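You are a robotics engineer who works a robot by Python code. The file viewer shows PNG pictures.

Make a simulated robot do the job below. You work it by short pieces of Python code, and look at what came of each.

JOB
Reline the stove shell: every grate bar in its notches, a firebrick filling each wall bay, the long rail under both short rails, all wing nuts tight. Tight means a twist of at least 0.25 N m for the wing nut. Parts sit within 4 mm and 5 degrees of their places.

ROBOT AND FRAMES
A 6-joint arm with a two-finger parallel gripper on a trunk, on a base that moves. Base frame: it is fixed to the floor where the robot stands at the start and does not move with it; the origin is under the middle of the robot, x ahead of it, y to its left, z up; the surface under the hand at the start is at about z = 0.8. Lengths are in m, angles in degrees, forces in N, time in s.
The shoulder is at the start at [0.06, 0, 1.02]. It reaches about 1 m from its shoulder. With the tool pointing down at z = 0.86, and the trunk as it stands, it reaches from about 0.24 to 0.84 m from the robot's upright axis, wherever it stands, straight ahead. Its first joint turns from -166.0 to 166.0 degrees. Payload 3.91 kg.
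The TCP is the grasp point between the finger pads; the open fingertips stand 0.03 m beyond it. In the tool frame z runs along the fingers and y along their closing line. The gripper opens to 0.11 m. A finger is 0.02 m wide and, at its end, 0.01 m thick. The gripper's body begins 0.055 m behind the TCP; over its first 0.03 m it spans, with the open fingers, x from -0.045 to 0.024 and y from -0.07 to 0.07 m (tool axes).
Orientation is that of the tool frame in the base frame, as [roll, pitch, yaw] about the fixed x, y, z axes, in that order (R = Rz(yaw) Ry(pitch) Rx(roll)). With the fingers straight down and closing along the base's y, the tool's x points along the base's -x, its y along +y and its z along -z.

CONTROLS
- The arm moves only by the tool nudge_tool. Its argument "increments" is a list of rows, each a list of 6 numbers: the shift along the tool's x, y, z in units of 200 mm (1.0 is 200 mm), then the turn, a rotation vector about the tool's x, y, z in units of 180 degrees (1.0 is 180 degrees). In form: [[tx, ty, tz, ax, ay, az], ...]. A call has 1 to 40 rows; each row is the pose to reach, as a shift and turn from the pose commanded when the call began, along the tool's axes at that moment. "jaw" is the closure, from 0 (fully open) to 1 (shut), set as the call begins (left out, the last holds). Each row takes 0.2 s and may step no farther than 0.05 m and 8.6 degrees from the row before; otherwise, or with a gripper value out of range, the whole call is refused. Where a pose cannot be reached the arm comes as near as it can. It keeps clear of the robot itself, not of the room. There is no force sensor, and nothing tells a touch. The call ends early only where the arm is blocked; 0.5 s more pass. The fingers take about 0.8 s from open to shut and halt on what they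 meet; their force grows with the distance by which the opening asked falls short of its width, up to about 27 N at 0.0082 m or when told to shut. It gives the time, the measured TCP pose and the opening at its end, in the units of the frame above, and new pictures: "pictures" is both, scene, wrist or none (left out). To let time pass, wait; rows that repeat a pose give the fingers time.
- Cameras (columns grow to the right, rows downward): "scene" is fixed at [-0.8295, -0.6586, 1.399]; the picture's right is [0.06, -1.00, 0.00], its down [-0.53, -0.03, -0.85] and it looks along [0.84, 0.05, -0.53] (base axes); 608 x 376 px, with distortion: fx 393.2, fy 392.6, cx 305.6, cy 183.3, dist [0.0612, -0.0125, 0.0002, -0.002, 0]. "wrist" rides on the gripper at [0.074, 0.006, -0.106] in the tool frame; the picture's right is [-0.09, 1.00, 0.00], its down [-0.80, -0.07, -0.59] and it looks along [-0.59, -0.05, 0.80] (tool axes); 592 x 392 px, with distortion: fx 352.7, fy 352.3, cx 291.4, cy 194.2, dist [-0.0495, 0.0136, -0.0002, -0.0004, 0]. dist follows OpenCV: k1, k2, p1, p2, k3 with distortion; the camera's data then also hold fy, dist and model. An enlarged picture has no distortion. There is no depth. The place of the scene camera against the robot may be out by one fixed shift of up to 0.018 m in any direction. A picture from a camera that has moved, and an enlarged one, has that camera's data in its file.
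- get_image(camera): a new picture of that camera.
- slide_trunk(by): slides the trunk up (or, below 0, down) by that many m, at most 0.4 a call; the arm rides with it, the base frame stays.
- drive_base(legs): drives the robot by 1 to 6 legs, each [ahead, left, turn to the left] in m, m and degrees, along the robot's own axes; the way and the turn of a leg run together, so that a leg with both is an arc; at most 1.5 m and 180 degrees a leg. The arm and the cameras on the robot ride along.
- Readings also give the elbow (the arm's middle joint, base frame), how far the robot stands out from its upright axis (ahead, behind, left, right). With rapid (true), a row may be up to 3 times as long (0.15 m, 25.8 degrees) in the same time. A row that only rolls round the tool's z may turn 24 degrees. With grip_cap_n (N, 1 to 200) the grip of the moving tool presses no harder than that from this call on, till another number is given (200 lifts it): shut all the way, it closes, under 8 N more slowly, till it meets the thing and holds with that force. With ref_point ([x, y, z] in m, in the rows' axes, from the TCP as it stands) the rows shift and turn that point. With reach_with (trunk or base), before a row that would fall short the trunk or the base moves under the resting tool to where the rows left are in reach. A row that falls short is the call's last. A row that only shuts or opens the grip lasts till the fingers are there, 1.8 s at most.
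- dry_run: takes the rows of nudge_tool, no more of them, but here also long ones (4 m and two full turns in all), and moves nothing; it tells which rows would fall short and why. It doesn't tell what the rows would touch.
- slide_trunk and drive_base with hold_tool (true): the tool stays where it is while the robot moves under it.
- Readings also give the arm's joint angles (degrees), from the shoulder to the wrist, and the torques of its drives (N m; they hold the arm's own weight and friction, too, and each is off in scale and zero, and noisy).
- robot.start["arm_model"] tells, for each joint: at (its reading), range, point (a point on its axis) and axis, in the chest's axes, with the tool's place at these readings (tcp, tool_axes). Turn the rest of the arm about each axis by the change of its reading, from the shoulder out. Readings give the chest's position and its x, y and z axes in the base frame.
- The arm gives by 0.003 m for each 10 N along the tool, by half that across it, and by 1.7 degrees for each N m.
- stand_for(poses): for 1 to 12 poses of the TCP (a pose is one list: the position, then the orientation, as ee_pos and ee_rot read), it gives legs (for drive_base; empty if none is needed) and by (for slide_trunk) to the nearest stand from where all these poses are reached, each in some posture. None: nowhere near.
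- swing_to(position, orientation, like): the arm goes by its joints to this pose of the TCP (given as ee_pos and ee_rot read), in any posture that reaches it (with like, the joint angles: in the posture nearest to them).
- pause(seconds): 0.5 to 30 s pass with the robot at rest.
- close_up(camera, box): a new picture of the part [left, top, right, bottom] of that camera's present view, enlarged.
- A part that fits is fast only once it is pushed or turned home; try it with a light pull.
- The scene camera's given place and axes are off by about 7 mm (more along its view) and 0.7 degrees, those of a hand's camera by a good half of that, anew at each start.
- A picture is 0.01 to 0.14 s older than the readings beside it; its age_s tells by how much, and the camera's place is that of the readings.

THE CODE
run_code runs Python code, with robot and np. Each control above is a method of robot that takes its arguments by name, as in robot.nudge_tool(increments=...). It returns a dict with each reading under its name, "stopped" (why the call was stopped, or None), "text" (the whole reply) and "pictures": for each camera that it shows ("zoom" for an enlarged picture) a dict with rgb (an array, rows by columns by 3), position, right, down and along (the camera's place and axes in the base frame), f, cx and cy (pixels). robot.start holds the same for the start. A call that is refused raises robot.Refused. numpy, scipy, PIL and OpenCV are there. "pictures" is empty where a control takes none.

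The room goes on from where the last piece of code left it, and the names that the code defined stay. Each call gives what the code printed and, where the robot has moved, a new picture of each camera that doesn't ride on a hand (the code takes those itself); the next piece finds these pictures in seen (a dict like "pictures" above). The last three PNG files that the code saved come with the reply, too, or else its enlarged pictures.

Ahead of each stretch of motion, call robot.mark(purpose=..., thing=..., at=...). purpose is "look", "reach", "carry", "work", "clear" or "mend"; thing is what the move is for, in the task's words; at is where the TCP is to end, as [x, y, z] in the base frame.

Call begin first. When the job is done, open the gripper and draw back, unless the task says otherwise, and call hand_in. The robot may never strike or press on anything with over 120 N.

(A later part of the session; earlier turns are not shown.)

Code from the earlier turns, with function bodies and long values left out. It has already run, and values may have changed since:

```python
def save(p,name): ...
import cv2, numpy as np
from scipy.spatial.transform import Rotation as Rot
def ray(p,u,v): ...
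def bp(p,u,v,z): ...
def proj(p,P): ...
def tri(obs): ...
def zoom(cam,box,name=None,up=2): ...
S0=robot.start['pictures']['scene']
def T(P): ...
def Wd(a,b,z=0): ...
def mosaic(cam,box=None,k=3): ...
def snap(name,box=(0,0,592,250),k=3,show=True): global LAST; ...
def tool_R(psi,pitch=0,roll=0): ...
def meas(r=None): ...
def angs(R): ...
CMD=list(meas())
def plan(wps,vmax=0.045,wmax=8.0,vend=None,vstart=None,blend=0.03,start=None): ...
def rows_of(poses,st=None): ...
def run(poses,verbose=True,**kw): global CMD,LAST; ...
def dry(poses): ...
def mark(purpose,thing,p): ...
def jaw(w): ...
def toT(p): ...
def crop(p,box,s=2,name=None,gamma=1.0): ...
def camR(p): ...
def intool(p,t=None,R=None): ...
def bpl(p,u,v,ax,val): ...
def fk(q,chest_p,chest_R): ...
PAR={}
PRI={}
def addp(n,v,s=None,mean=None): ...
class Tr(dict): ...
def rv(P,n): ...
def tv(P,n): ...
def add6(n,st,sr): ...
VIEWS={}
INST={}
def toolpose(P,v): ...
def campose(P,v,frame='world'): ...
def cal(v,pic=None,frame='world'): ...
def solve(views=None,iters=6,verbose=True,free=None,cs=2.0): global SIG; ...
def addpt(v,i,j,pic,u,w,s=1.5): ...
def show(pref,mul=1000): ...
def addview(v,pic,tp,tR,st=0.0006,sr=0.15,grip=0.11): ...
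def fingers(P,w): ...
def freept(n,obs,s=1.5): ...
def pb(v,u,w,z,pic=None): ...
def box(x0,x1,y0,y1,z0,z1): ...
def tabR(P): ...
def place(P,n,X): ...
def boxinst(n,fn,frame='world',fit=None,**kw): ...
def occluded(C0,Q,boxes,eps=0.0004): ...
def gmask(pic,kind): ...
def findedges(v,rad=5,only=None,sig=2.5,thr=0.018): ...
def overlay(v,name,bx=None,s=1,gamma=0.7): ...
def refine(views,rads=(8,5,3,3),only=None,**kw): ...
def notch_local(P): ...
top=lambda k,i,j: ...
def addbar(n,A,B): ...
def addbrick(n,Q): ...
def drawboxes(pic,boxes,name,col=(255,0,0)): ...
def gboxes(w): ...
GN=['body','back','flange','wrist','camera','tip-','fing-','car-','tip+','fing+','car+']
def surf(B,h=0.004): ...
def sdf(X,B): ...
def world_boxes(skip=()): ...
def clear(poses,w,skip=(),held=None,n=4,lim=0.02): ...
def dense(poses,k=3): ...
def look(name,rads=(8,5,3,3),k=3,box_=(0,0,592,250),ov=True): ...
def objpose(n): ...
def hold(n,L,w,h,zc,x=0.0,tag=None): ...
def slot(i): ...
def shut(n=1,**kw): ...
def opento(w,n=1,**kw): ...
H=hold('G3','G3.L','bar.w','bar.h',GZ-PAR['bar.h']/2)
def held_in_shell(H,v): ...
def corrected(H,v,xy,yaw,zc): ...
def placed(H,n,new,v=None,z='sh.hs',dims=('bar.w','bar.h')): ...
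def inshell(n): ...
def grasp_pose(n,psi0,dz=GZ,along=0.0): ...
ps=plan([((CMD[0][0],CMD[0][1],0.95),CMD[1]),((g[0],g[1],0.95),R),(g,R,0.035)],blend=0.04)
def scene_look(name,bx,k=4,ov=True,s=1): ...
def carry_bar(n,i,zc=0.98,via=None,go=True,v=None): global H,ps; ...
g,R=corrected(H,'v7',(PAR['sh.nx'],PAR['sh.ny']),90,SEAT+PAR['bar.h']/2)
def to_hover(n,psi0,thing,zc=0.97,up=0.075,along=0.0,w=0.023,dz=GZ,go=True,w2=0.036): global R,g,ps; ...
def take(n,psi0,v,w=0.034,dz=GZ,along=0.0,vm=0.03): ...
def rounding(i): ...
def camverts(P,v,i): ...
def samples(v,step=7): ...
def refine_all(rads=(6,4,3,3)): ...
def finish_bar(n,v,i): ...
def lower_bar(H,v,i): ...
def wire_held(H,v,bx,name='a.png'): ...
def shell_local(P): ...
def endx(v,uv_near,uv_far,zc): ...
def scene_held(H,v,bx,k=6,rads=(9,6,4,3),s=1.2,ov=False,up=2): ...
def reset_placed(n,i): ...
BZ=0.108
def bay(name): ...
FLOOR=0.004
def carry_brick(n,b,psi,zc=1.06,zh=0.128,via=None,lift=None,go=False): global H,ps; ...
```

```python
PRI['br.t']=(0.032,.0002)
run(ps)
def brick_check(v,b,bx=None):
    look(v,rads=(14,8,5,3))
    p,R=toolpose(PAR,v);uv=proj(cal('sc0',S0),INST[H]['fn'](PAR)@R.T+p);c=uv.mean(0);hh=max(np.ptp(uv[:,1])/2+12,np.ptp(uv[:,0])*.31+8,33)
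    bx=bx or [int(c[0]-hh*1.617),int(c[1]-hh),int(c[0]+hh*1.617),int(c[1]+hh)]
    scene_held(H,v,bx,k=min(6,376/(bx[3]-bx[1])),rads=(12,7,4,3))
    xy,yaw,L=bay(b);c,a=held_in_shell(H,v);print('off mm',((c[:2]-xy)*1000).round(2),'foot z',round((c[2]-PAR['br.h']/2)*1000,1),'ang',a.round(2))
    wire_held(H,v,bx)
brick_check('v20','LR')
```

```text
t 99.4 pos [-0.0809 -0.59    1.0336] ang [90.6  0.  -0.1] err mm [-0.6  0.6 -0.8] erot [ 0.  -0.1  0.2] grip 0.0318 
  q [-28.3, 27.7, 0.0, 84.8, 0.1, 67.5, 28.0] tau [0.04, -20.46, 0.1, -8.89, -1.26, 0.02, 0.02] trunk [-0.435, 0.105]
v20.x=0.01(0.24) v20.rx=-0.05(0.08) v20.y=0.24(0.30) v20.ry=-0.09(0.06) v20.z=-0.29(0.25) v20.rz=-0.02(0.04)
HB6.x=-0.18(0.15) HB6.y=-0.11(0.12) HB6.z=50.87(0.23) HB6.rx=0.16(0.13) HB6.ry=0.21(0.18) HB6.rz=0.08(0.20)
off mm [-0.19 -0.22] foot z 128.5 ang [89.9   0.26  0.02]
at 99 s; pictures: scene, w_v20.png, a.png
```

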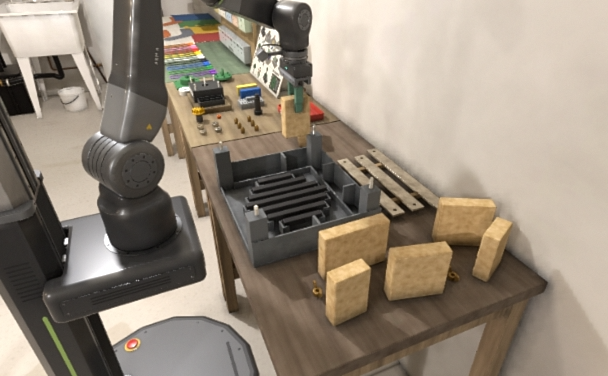

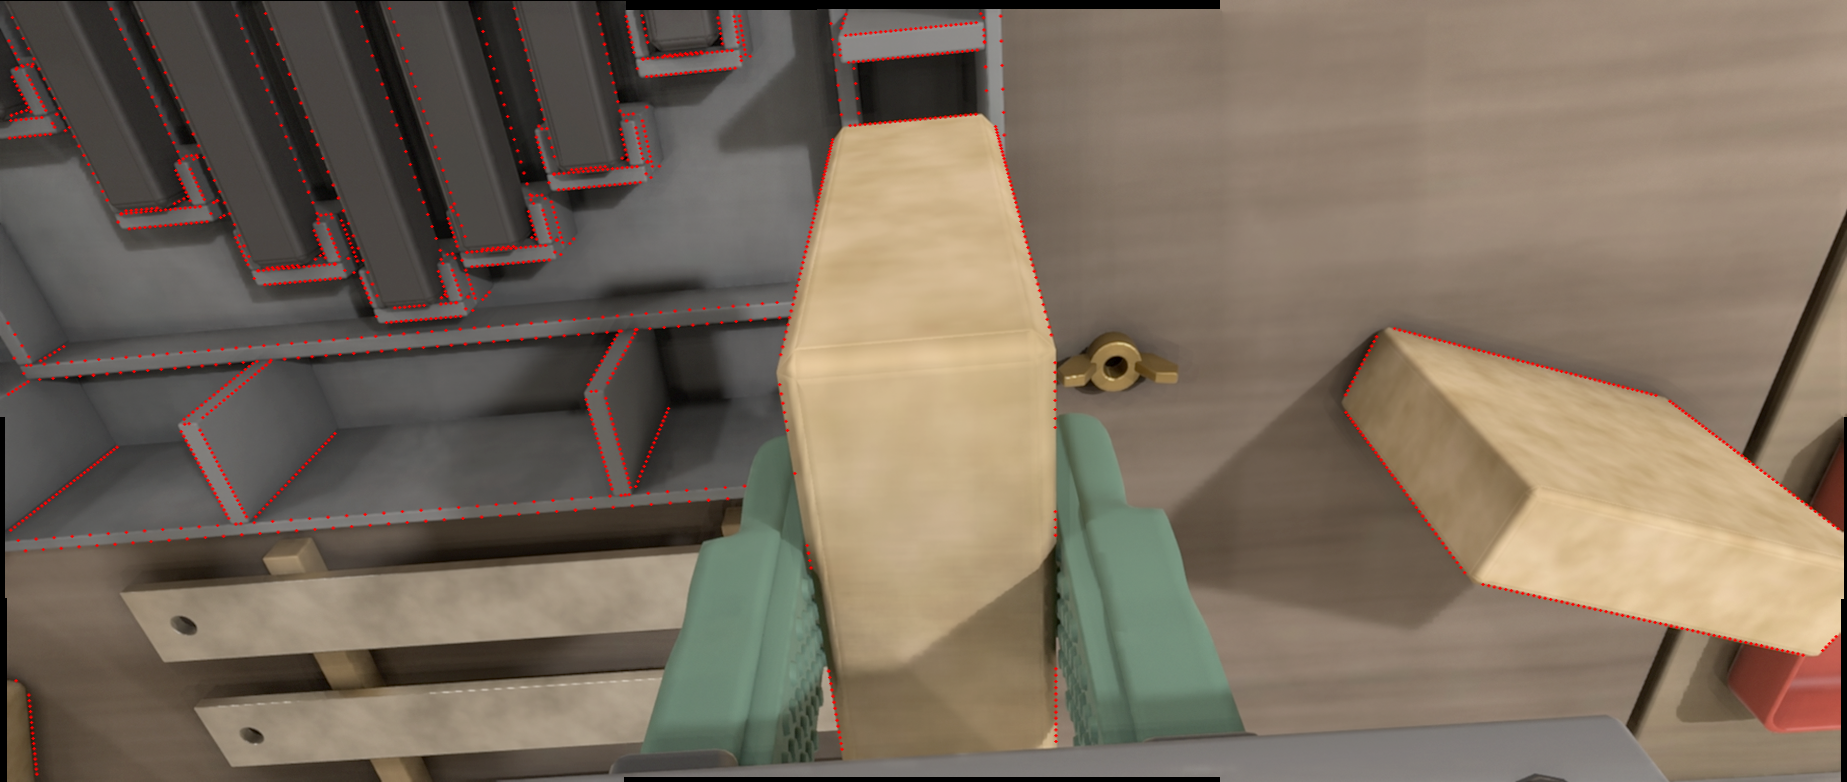

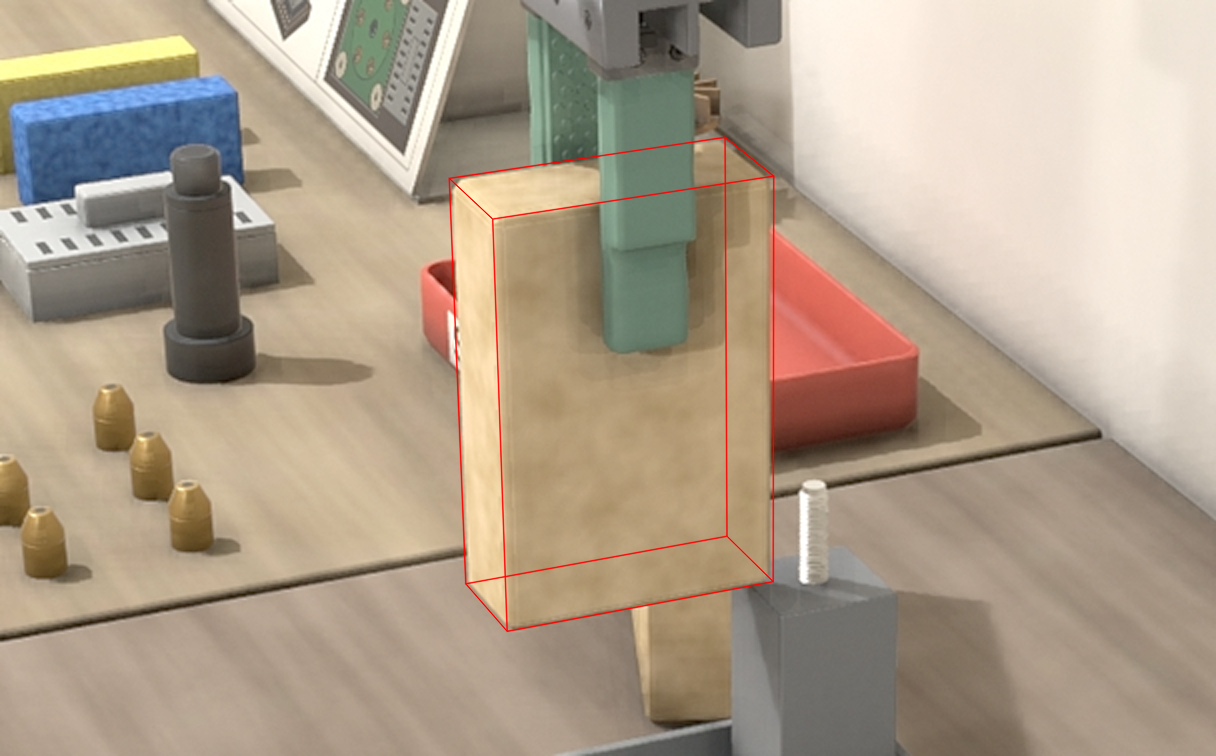

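```python
def shellpic(v,pic=None):
    q=cal(v,pic);Rsh=tabR(PAR)@Rot.from_euler('z',PAR['sh.yaw']).as_matrix();o=place(PAR,'sh',np.zeros((1,3)))[0]
    q['position']=Rsh.T@(q['position']-o)
    for k in('right','down','along'):q[k]=Rsh.T@q[k]
    return q
yy=PAR['sh.ny']-(PAR['sh.L0']-PAR['sh.nd'])
print(bpl(shellpic('v5'),1258,526,1,yy),bpl(shellpic('v7'),1428,512,1,yy),bpl(shellpic('v12'),637,568,1,yy),bpl(shellpic('v14'),590,379,1,PAR['sh.dR']+PAR['sh.td']),bpl(shellpic('v18'),1420,563,1,PAR['sh.dL']+PAR['sh.td']))
```

```text
[ 0.0994 -0.0303  0.004 ] [ 0.0992 -0.0303  0.0044] [-0.0987 -0.0303  0.0046] [-0.1632  0.0018  0.0053] [ 0.1658 -0.0364  0.0045]
at 99 s; pictures: none, as the robot has not moved
```

```python
PAR['sh.hf']=FLOOR;PRI['sh.hf']=(FLOOR,.0002)
def lower_brick(H,v,b,bias=(0,0)):
    xy,yaw,L=bay(b);c,a=held_in_shell(H,v);w=VIEWS[v]
    Rsh=tabR(PAR)@Rot.from_euler('z',PAR['sh.yaw']).as_matrix()
    psi=yaw+180*round((a[0]-yaw)/180);Rcur=tool_R(a[0],a[1],a[2]);dR=Rsh@tool_R(psi)@Rcur.T@Rsh.T
    ang=np.degrees(Rot.from_matrix(dR).as_rotvec());assert np.abs(ang).max()<3
    d=Rsh@(np.array([xy[0]+bias[0],xy[1]+bias[1],FLOOR+PAR['br.h']/2-0.0003])-c);off=w['tR']@tv(PAR,H)
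    g=w['tp']+d+off-dR@off;R=dR@w['tR'];print('move',((g-w['tp'])*1000).round(1),'turn',ang.round(2))
    up=Rsh[:,2];h=-(d@up)
    run(plan([(g+up*(h-0.004),R,0.005),(g+up*0.008,R,0.014),(g,R,0.005)],blend=0.002))
    p,_=meas()
    if p[2]-g[2]>0.004: raise RuntimeError('not seated')
lower_brick(H,'v20','LR')
ZA=zoom('scene',[250,115,360,183],'a.png')
```

```text
move [   0.1    0.2 -124.8] turn [-0.26 -0.03  0.1 ]
t 101.9 pos [-0.0795 -0.5904  0.9123] ang [90.6 -0.1  0.2] err mm [0.8 0.  2.7] erot [0.16 0.22 0.09] grip 0.0318 
  q [-28.6, 38.3, 0.0, 92.3, -0.3, 49.2, 28.6] tau [0.39, -21.83, 0.38, -6.16, -1.0, -0.21, 0.02] trunk [-0.435, 0.105]
at 102 s; pictures: scene, a.png
```

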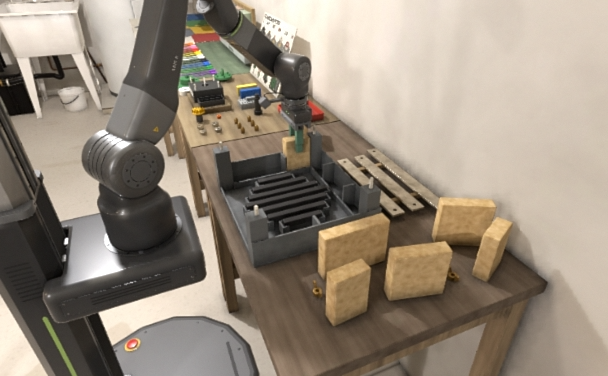

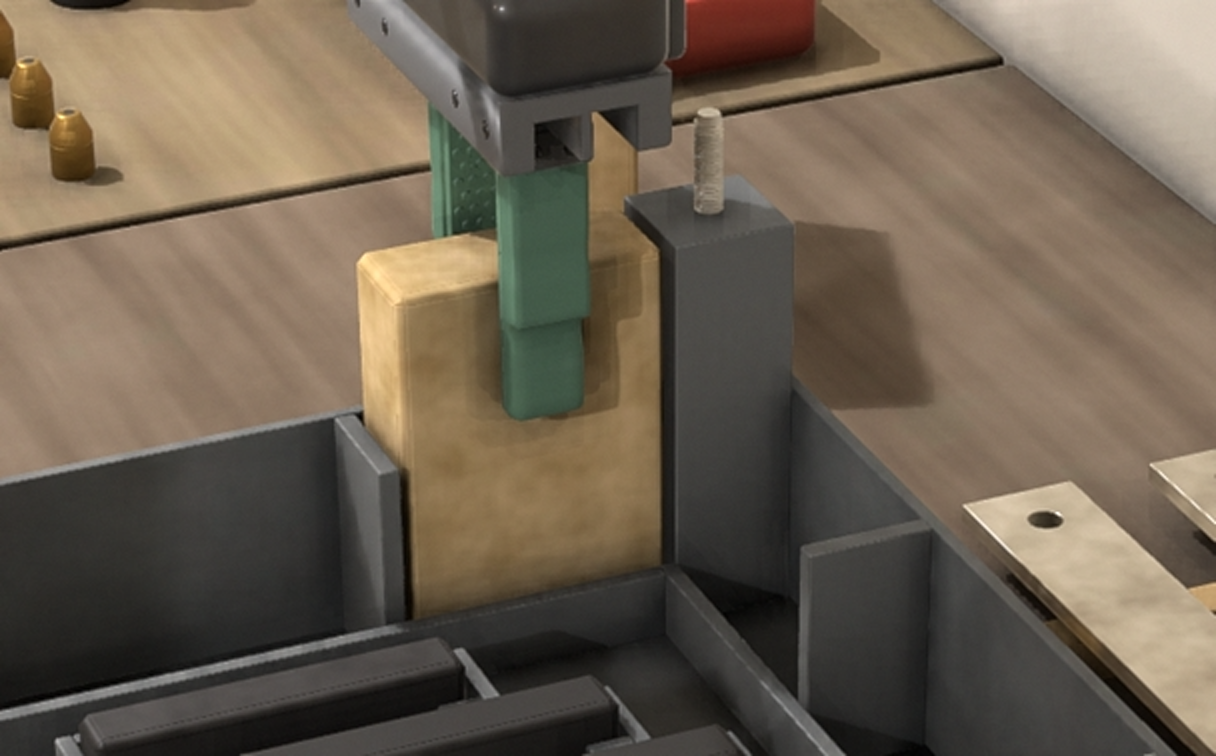

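```python
def release_brick(n,b):
    mark('clear','firebrick',CMD[0]+[0,0,0.08])
    opento(0.048)
    new='Q'+n[1];placed(H,n,new,z='sh.hf',dims=('br.t','br.h'))
    xy,yaw,L=bay(b);s=place(PAR,'sh',np.array([[xy[0],xy[1],0]]))[0]
    for k,v,sg in(('x',s[0],.001),('y',s[1],.001),('yaw',np.radians(yaw)+PAR['sh.yaw'],.01),('dz',0,.0005)): addp(new+'.'+k,v,sg)
def to_brick(n,psi0,zc=1.0,go=True):
    global g,R,ps
    g,R=grasp_pose(n,psi0,BZ)
    ps=plan([((CMD[0][0],CMD[0][1],zc),CMD[1]),((g[0],g[1],zc),R),(g,R,0.025)],blend=0.035)
    clear(dense(ps),0.048,skip=('table',));dry(ps)
    mark('reach','firebrick',g)
    if go: run(ps)
release_brick('B6','LR')
to_brick('B7',162,zc=1.01,go=False)
```

```text
t 102.7 pos [-0.0789 -0.5908  0.9108] ang [90.6 -0.1  0.2] err mm [ 1.3 -0.4  1.2] erot [0.16 0.22 0.09] grip 0.0478 
  q [-28.5, 38.5, 0.0, 92.1, -0.3, 49.2, 28.5] tau [-0.7, -19.38, 0.02, -5.02, -0.75, -0.01, 0.08] trunk [-0.435, 0.105]
clear: [(('tip+', 'B7'), np.float64(8.0), 45), (('fing+', 'B7'), np.float64(8.0), 50), (('fing+', 'Q6'), np.float64(8.1), 0), (('tip+', 'Q6'), np.float64(8.1), 1), (('tip-', 'Q6'), np.float64(8.2), 0), (('fing-', 'Q6'), np.float64(8.2), 0), (('tip-', 'B7'), np.float64(8.3), 50), (('fing-', 'B7'), np.float64(8.4), 50)]
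every row is in reach
at 103 s; pictures: scene
```

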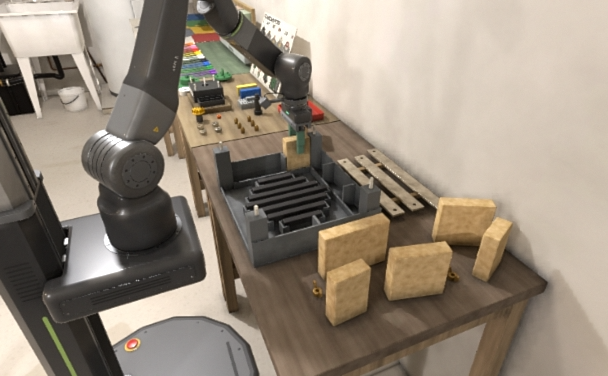

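```python
def clear(poses,w,skip=(),held=None,n=14,lim=0.02):
    gb=gboxes(w)+([held] if held is not None else []);S=[surf(B) for B in gb];nm=[x.rstrip('+-').replace('tip','fing') for x in GN]+['held'];W=world_boxes(skip);best={}
    for ip,(p,R) in enumerate(poses):
        for s,g,B0 in zip(S,nm,gb):
            X=s@R.T+p;c=X.mean(0);rad=np.linalg.norm(B0[7]-B0[0])/2
            for k,B in W:
                if sdf(c[None],B)[0]-rad>lim: continue
                d=sdf(X,B).min();key=g+'/'+k.split('#')[0]
                if d<lim and d<best.get(key,(9,))[0]: best[key]=(d,ip)
    print('clear(%d):'%len(poses),', '.join('%s %.1f@%d'%(k,d*1000,i) for k,(d,i) in sorted(best.items(),key=lambda x:x[1][0])[:n]))
    return min([d for d,i in best.values()]+[lim])
m=clear(dense(ps),0.048,skip=('table',))
if m>0.007:
    run(ps)
    look('v21');show('B7')
```

```text
clear(51): fing/B7 8.0@45, fing/Q6 8.1@0, back/stud 14.9@0, fing/shell 16.8@0
t 106.6 pos [ 0.1223 -0.6893  0.906 ] ang [161.8   0.4  -0.1] err mm [-0.4  1.2 -0.4] erot [0.22 0.35 0.21] grip 0.0478 
  q [-39.8, 58.0, 0.0, 53.5, -0.1, 68.8, -31.7] tau [0.65, -27.79, -0.22, -7.6, -0.9, -0.14, 0.05] trunk [-0.435, 0.105]
v21.x=0.09(0.33) v21.rx=-0.03(0.11) v21.y=0.13(0.29) v21.ry=-0.01(0.13) v21.z=-0.85(0.47) v21.rz=0.03(0.12)
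B7.x=122.63(0.27) B7.y=-690.53(0.30) B7.yaw=-18.45(0.11) B7.L=113.47(0.26)
at 107 s; pictures: scene, w_v21.png
```

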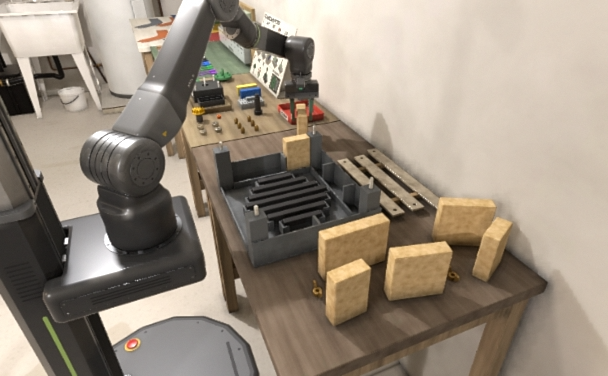

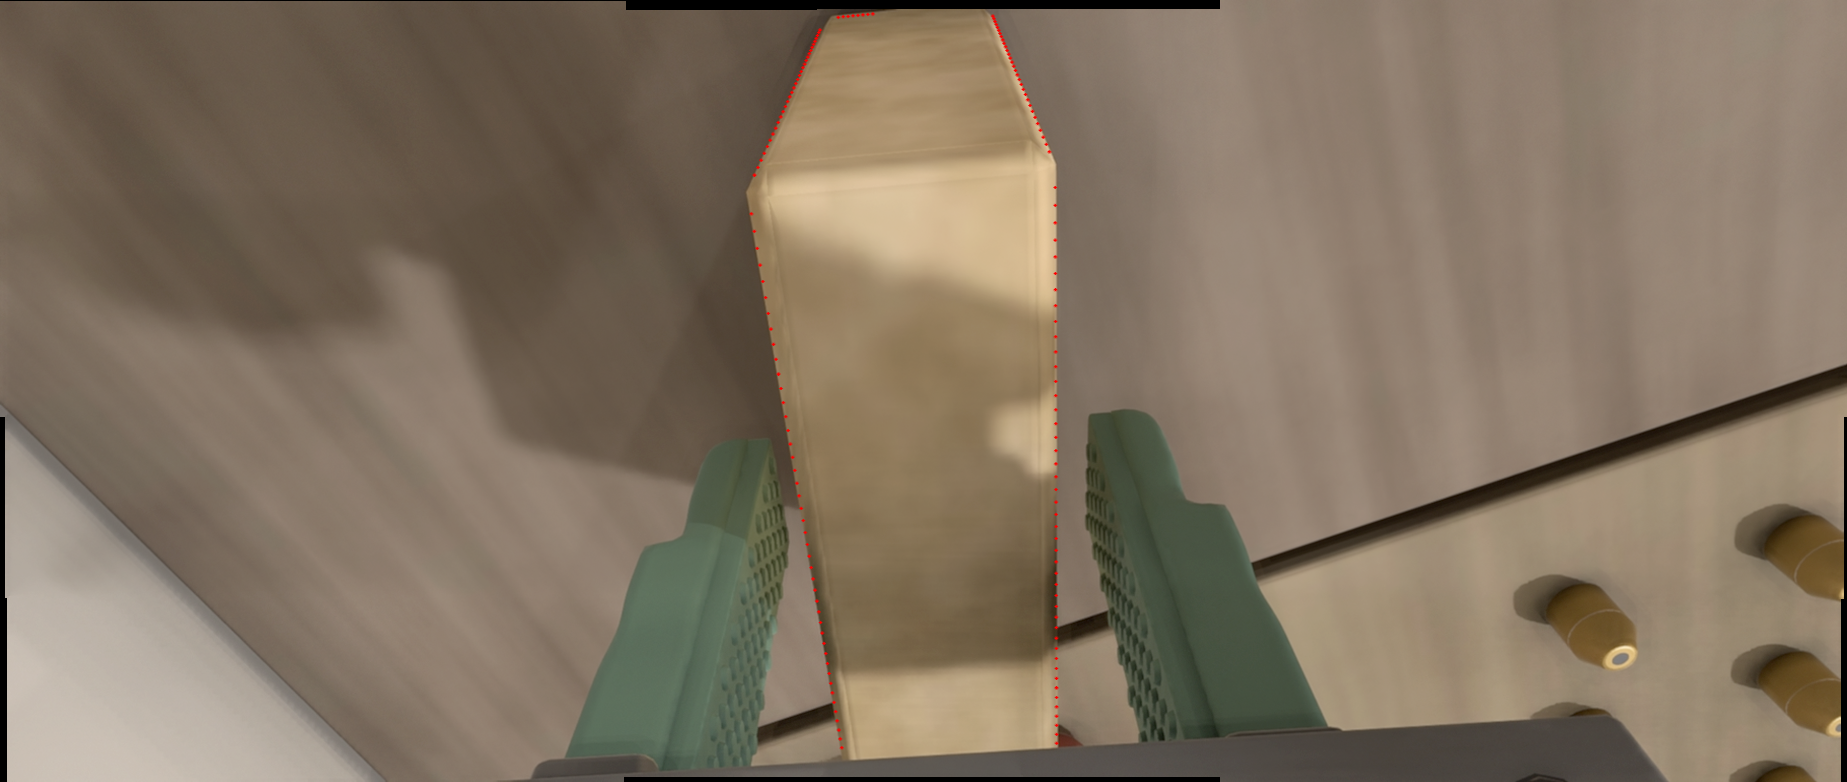

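```python
shut()
carry_brick('B7','BM',180,zc=1.085,zh=0.082)
```

```text
t 107.6 pos [ 0.1222 -0.6895  0.9055] ang [161.9  -0.1  -0.1] err mm [-0.4  1.  -0.9] erot [ 0.06 -0.13  0.31] grip 0.0316 
  q [-39.7, 57.9, 0.0, 53.7, 0.1, 68.4, -31.9] tau [0.6, -28.26, 0.07, -7.9, -0.98, -0.35, -0.05] trunk [-0.435, 0.105]
clear(54): held/shell 12.5@53
every row is in reach
18
at 108 s; pictures: scene
```

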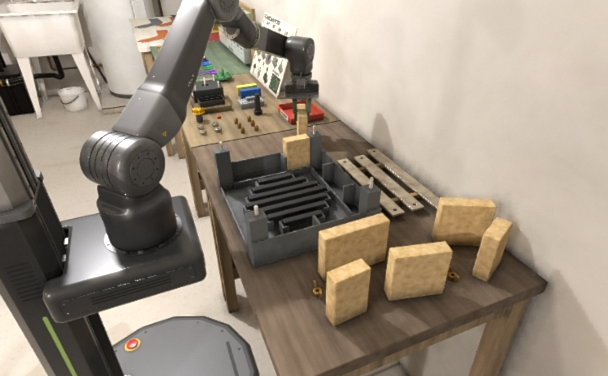

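```python
run(ps)
brick_check('v22','BM')
```

```text
t 111.8 pos [-0.2409 -0.6488  0.9888] ang [-179.6   -0.1   -0.1] err mm [-0.  -0.2  0.1] erot [ 0.1 -0.1  0. ] grip 0.0316 
  q [-8.0, 34.2, 0.0, 83.2, 0.1, 62.6, -82.1] tau [-0.33, -24.2, 0.26, -9.98, -1.31, 0.09, 0.08] trunk [-0.435, 0.105]
v22.x=-0.67(0.31) v22.rx=-0.01(0.09) v22.y=-0.31(0.30) v22.ry=0.04(0.10) v22.z=0.16(0.40) v22.rz=-0.17(0.05)
HB7.x=0.30(0.22) HB7.y=-0.13(0.11) HB7.z=50.87(0.37) HB7.rx=0.05(0.11) HB7.ry=0.03(0.29) HB7.rz=0.20(0.12)
off mm [-1.14 -0.81] foot z 82.8 ang [179.63  -0.01  -0.09]
at 112 s; pictures: scene, w_v22.png, a.png
```

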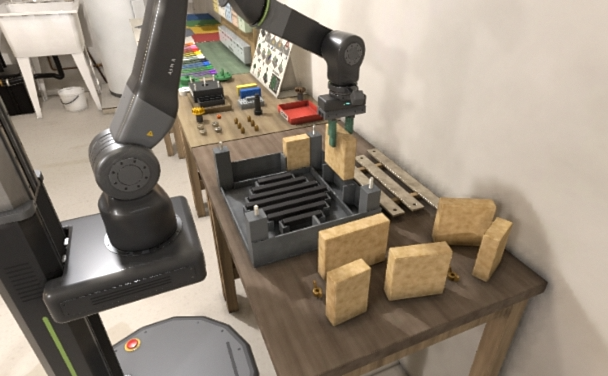

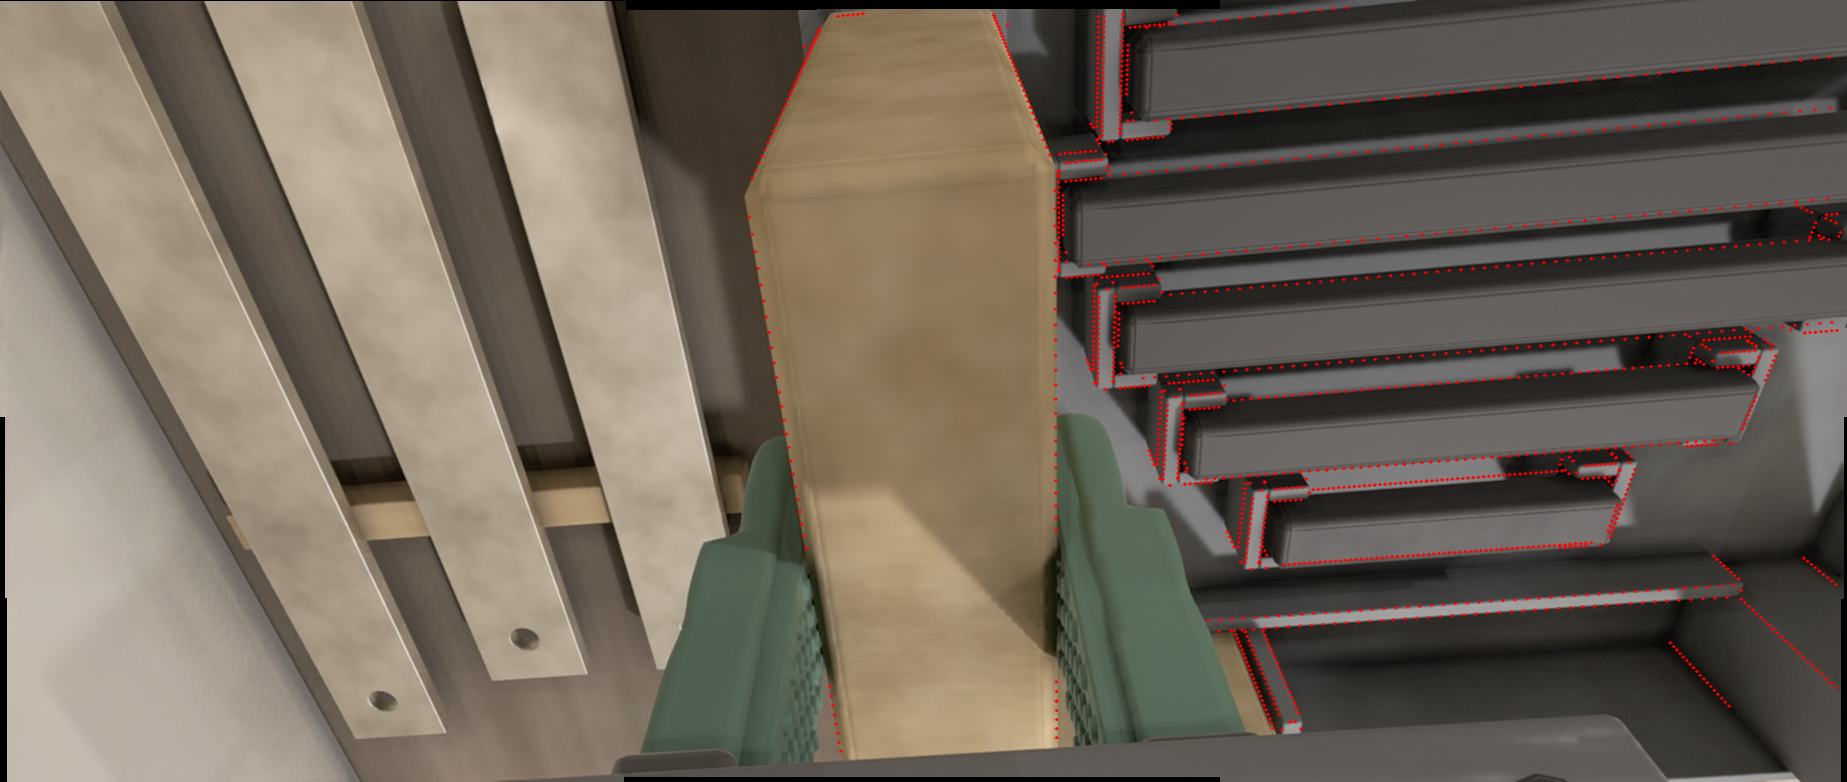

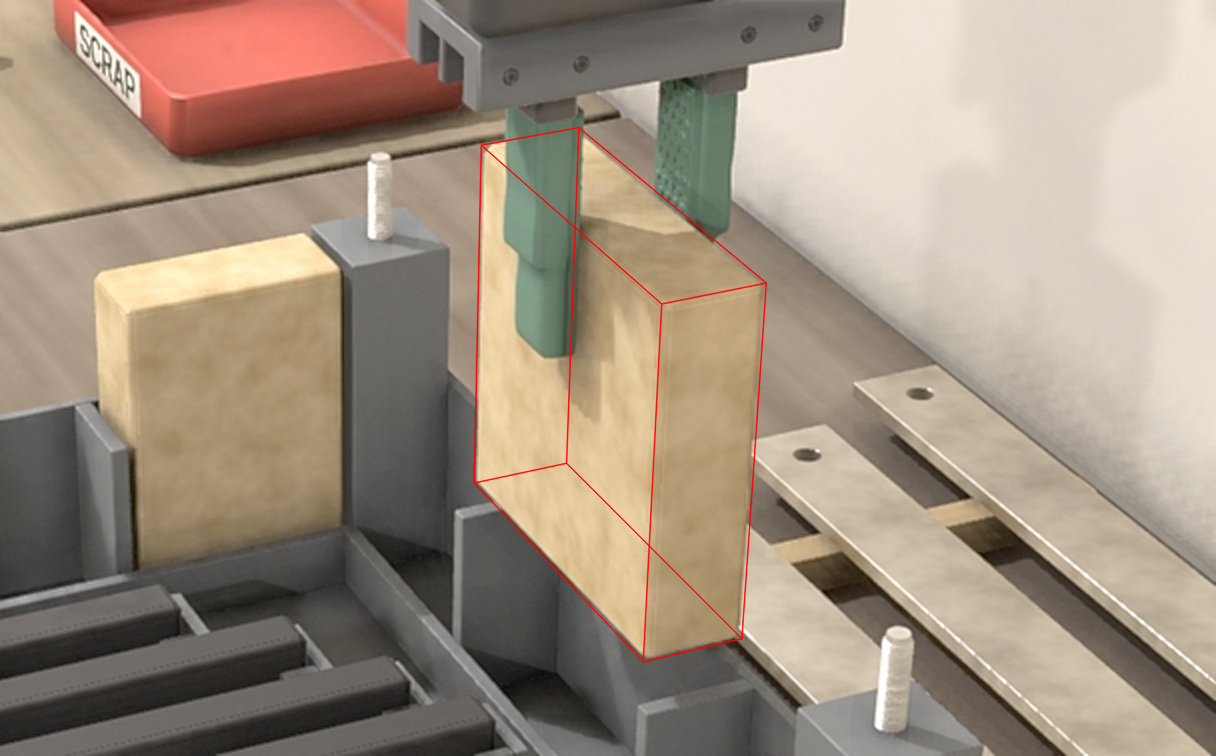

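```python
lower_brick(H,'v22','BM')
ZA=zoom('scene',[280,125,400,200],'a.png')
release_brick('B7','BM')
to_brick('B1',90,zc=1.01,go=False)
```

```text
move [  1.1   0.7 -79.1] turn [-0.09  0.01  0.37]
t 113.8 pos [-0.239  -0.6486  0.9098] ang [-179.1   -0.1   -0.2] err mm [ 0.7 -0.8  0.2] erot [ 0.29 -0.11  0.13] grip 0.0316 
  q [-8.1, 40.9, 0.0, 87.1, 0.1, 52.0, -82.5] tau [-0.05, -24.61, 0.13, -8.14, -1.16, -0.04, 0.02] trunk [-0.435, 0.105]
t 114.5 pos [-0.2399 -0.6488  0.9103] ang [-179.2   -0.1    0.1] err mm [-0.2 -1.   0.7] erot [-0.01 -0.11  0.03] grip 0.0477 
  q [-8.1, 41.0, 0.0, 87.2, -0.1, 51.7, -82.3] tau [-0.51, -20.41, 0.36, -6.03, -0.89, 0.04, 0.08] trunk [-0.435, 0.105]
clear(57): fing/Q7 7.6@0, fing/B1 8.1@50, fing/shell 16.7@0
every row is in reach
at 115 s; pictures: scene, a.png
```

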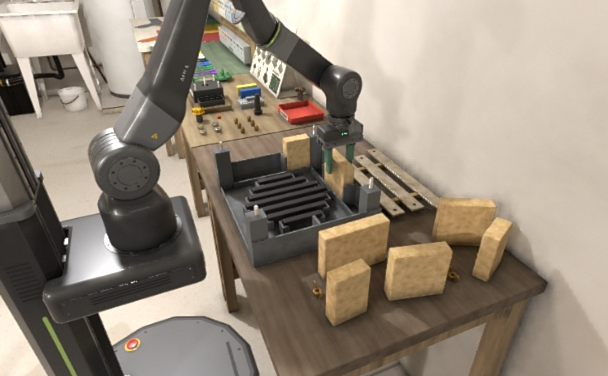

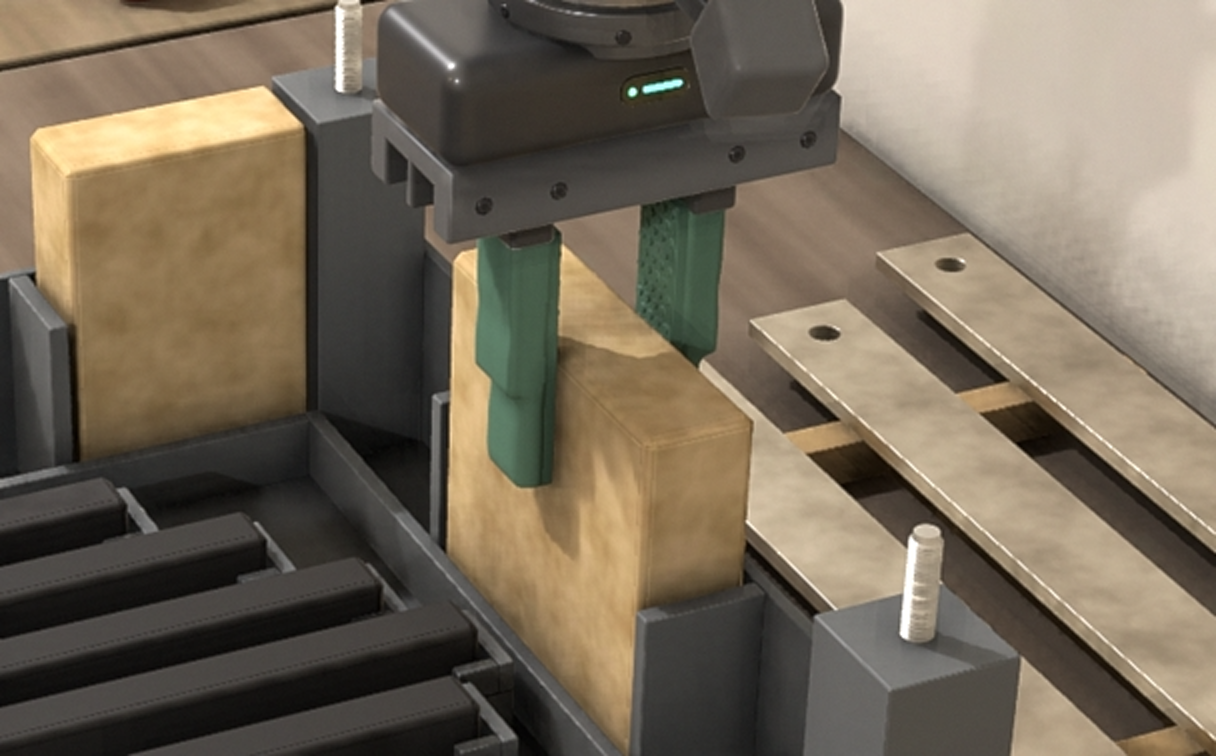

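```python
run(ps)
look('v23');show('B1')
```

```text
t 119.5 pos [-0.5027 -0.5541  0.9066] ang [91.4  0.5  0.2] err mm [ 1.3 -1.5  0.1] erot [0.5  0.21 0.03] grip 0.0477 
  q [24.4, 39.2, 0.0, 91.3, -0.4, 49.7, -25.2] tau [-0.29, -20.65, 0.22, -5.36, -0.72, -0.07, 0.13] trunk [-0.435, 0.105]
v23.x=0.62(0.22) v23.rx=0.04(0.07) v23.y=-0.14(0.23) v23.ry=0.05(0.06) v23.z=0.21(0.25) v23.rz=-0.04(0.05)
B1.x=-504.13(0.23) B1.y=-552.63(0.33) B1.yaw=-88.66(0.09) B1.L=151.43(0.40)
at 119 s; pictures: scene, w_v23.png
```

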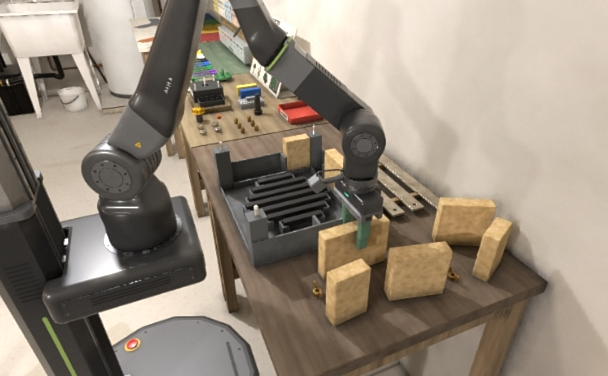

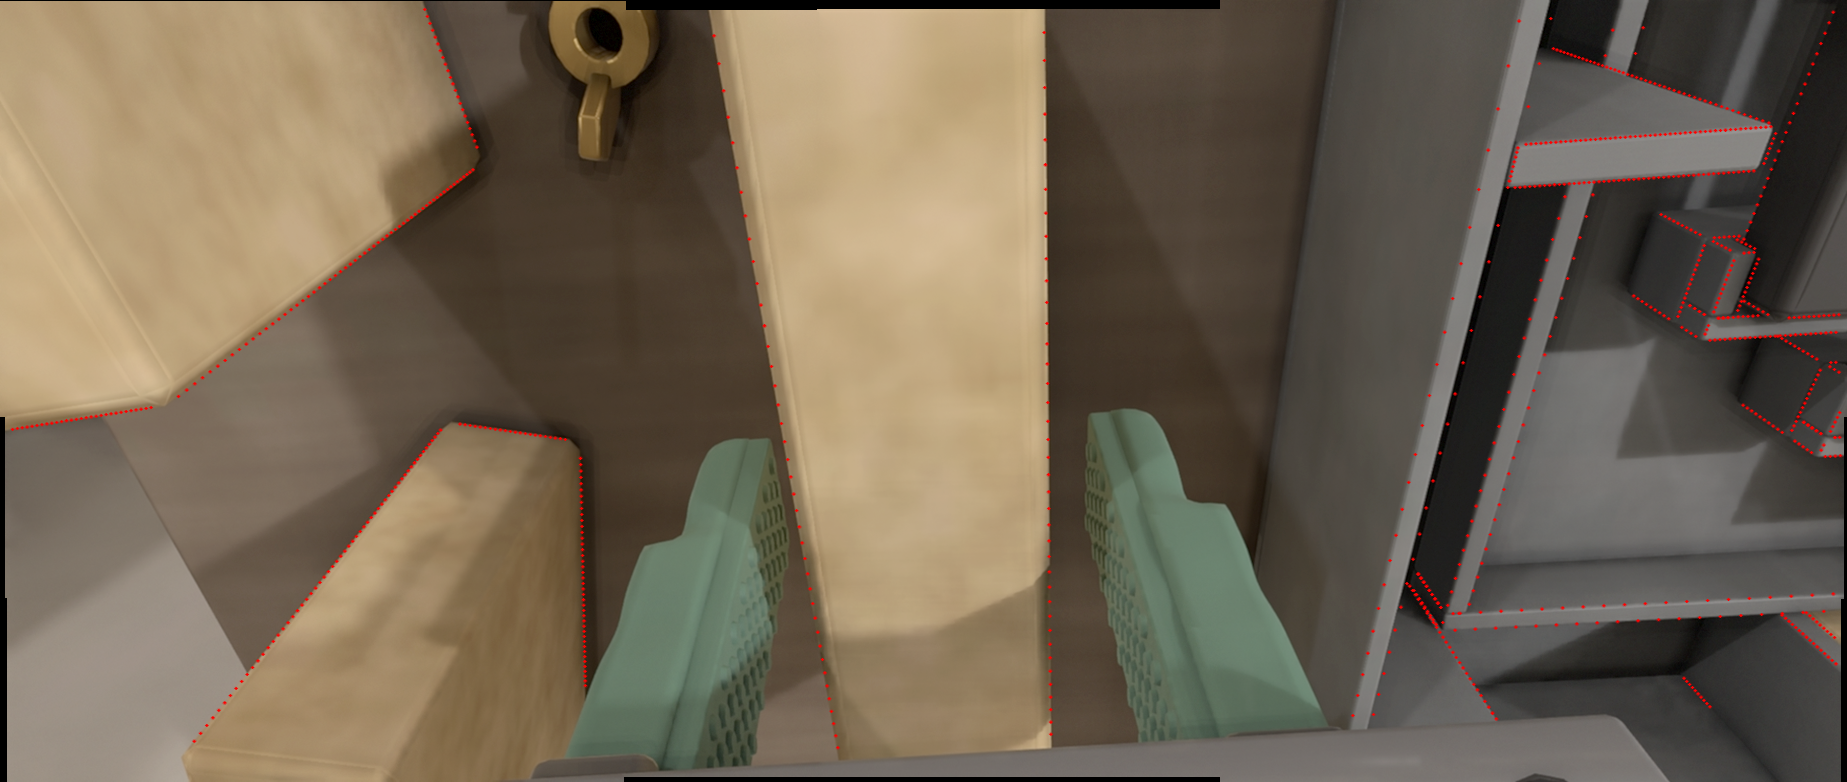

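```python
shut()
carry_brick('B1','LF',90,zc=1.06,zh=0.136)
m=clear(dense(ps),0.032,held=INST[H]['fn'](PAR),skip=('table',))
if m>0.007:
    run(ps);brick_check('v24','LF')
```

```text
t 120.4 pos [-0.5043 -0.5536  0.9077] ang [91.4  0.   0.1] err mm [-0.3 -0.9  1.2] erot [-0.    0.1   0.03] grip 0.032 
  q [24.5, 39.1, 0.0, 91.4, -0.2, 49.4, -25.4] tau [-1.04, -19.32, -0.12, -5.07, -0.31, -0.07, 0.02] trunk [-0.435, 0.105]
clear(51): held/shell 11.9@50, held/nut1 14.2@0, held/stud 16.9@50
every row is in reach
17
clear(51): held/shell 11.9@50, held/nut1 14.2@0, held/stud 16.9@50
t 124.9 pos [-0.0822 -0.4681  1.0408] ang [90.4  0.   0.1] err mm [-1.  -0.5 -1.3] erot [-0.   0.1 -0. ] grip 0.032 
  q [-37.6, 13.9, 0.0, 102.2, -0.2, 63.9, 37.7] tau [-0.11, -14.89, 0.06, -10.17, -1.43, -0.1, 0.02] trunk [-0.435, 0.105]
v24.x=-0.21(0.26) v24.rx=-0.11(0.07) v24.y=-0.40(0.32) v24.ry=0.02(0.07) v24.z=-0.81(0.37) v24.rz=-0.14(0.04)
HB1.x=0.40(0.27) HB1.y=-0.16(0.31) HB1.z=52.50(0.32) HB1.rx=0.13(0.34) HB1.ry=-0.02(0.16) HB1.rz=0.08(0.16)
off mm [-0.52 -0.52] foot z 133.9 ang [89.79 -0.03  0.15]
at 125 s; pictures: scene, w_v24.png, a.png
```

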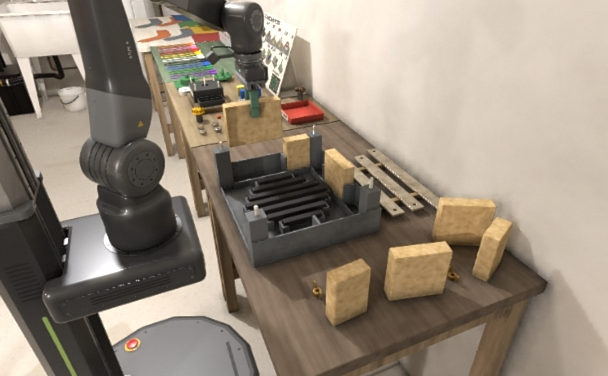

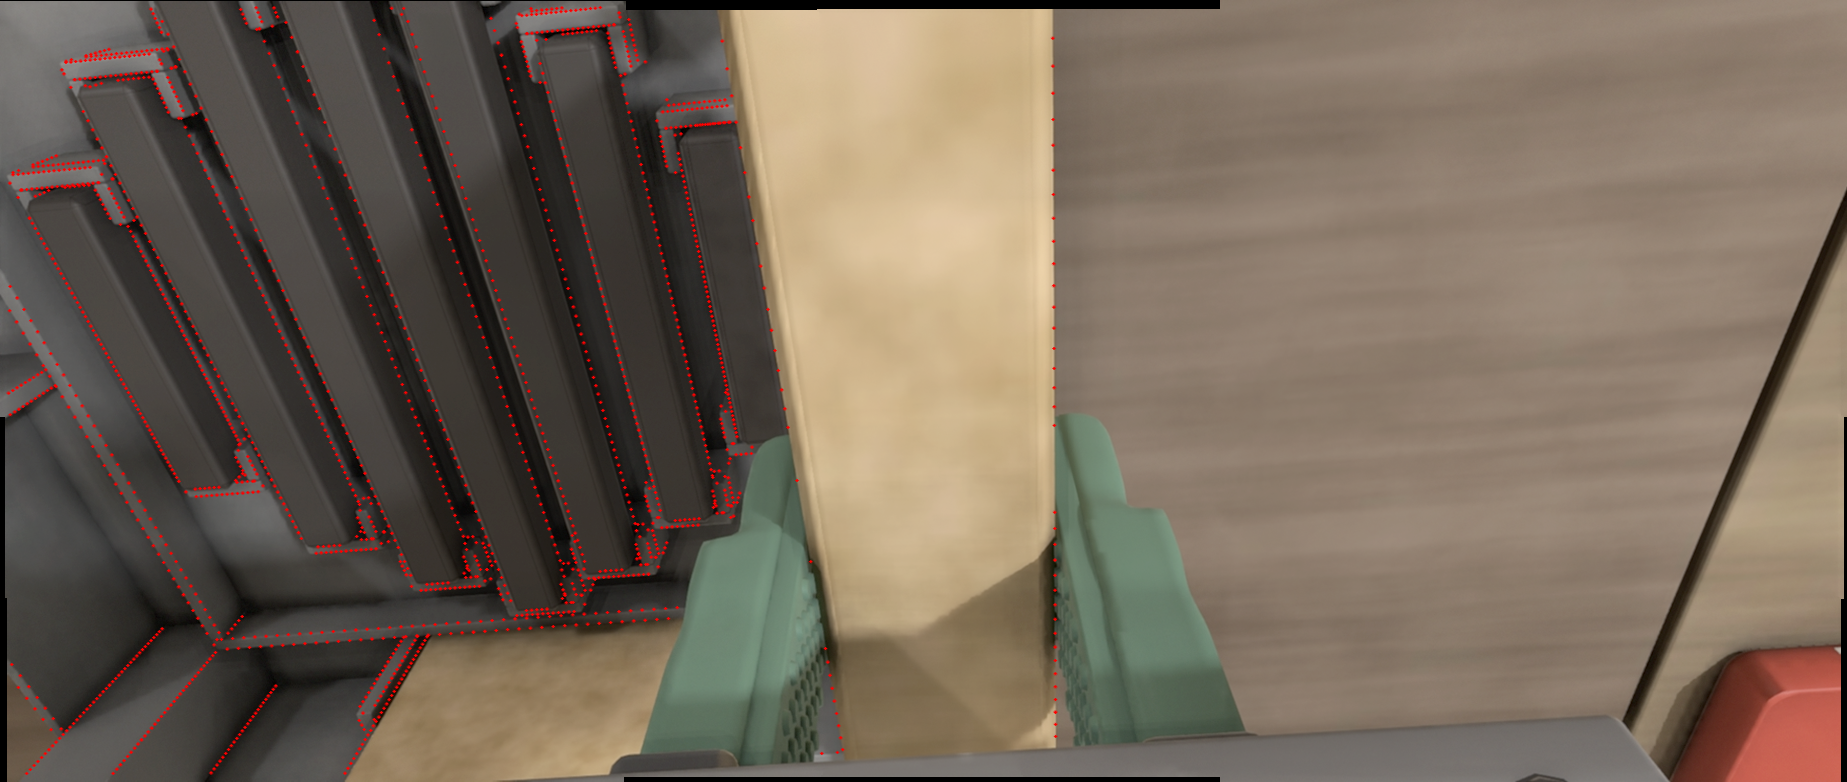

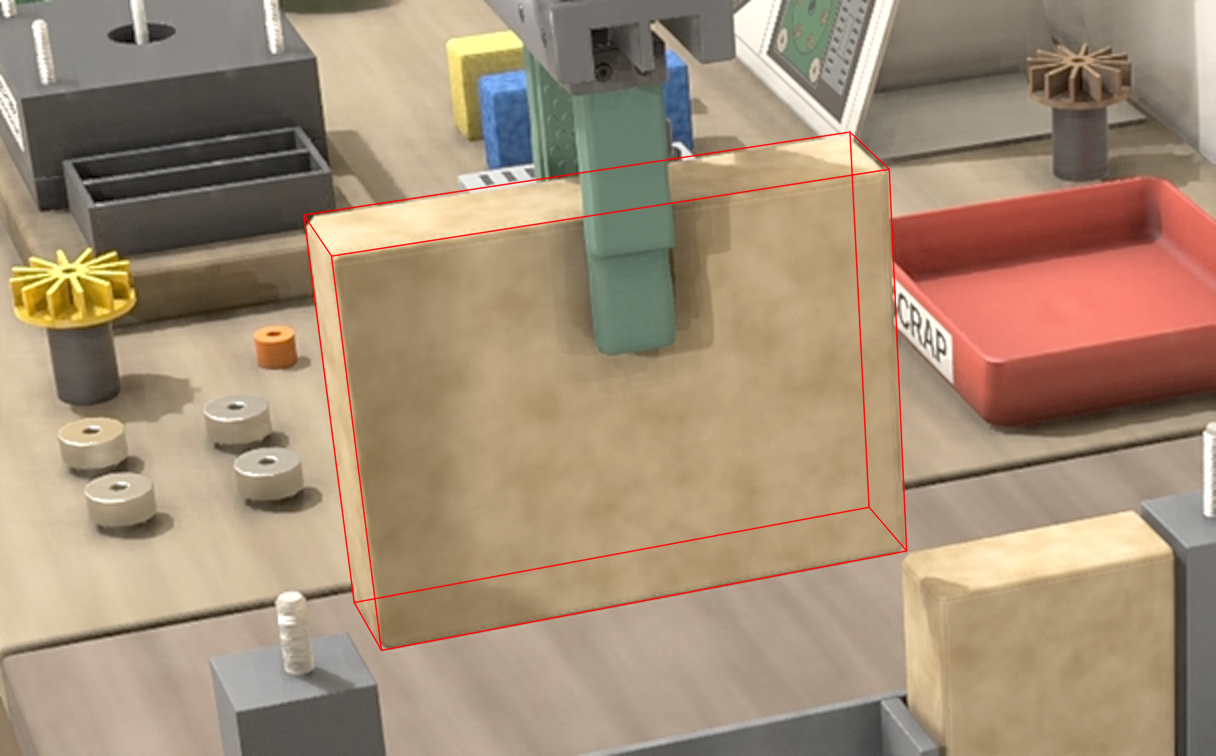

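```python
def lower_brick(H,v,b,bias=(0,0),press=0.001):
    xy,yaw,L=bay(b);c,a=held_in_shell(H,v);w=VIEWS[v]
    Rsh=tabR(PAR)@Rot.from_euler('z',PAR['sh.yaw']).as_matrix()
    psi=yaw+180*round((a[0]-yaw)/180);Rcur=tool_R(a[0],a[1],a[2]);dR=Rsh@tool_R(psi)@Rcur.T@Rsh.T
    ang=np.degrees(Rot.from_matrix(dR).as_rotvec());assert np.abs(ang).max()<3
    d=Rsh@(np.array([xy[0]+bias[0],xy[1]+bias[1],FLOOR+PAR['br.h']/2-press])-c);off=w['tR']@tv(PAR,H)
    g=w['tp']+d+off-dR@off;R=dR@w['tR'];print('move',((g-w['tp'])*1000).round(1),'turn',ang.round(2))
    up=Rsh[:,2];h=-(d@up)
    run(plan([(g+up*(h-0.004),R,0.005),(g+up*0.008,R,0.014),(g,R,0.005)],blend=0.002))
    p,_=meas()
    if p[2]-g[2]>0.004: raise RuntimeError('not seated')
lower_brick(H,'v24','LF')
ZA=zoom('scene',[205,120,325,195],'a.png')
release_brick('B1','LF')
to_brick('B2',90,zc=1.01,go=False)
```

```text
move [   0.3    0.2 -130.9] turn [ 0.03 -0.15  0.21]
t 127.9 pos [-0.0821 -0.4684  0.9122] ang [90.9  0.1  0.1] err mm [-1.3 -1.   0.9] erot [0.07 0.25 0.29] grip 0.032 
  q [-37.5, 28.2, 0.0, 111.0, 0.1, 40.9, 37.1] tau [-0.05, -17.26, -0.49, -5.39, -0.99, -0.19, 0.04] trunk [-0.435, 0.105]
t 128.4 pos [-0.0822 -0.4686  0.9118] ang [90.9  0.2  0.1] err mm [-1.4 -1.3  0.5] erot [0.17 0.26 0.29] grip 0.0479 
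  q [-37.4, 28.3, 0.0, 110.9, 0.1, 40.8, 37.0] tau [0.33, -14.37, -0.16, -4.51, -0.67, 0.11, 0.09] trunk [-0.435, 0.105]
clear(60): fing/Q1 7.8@0, fing/B2 8.0@59, fing/shell 18.9@0
every row is in reach
at 128 s; pictures: scene, a.png
```

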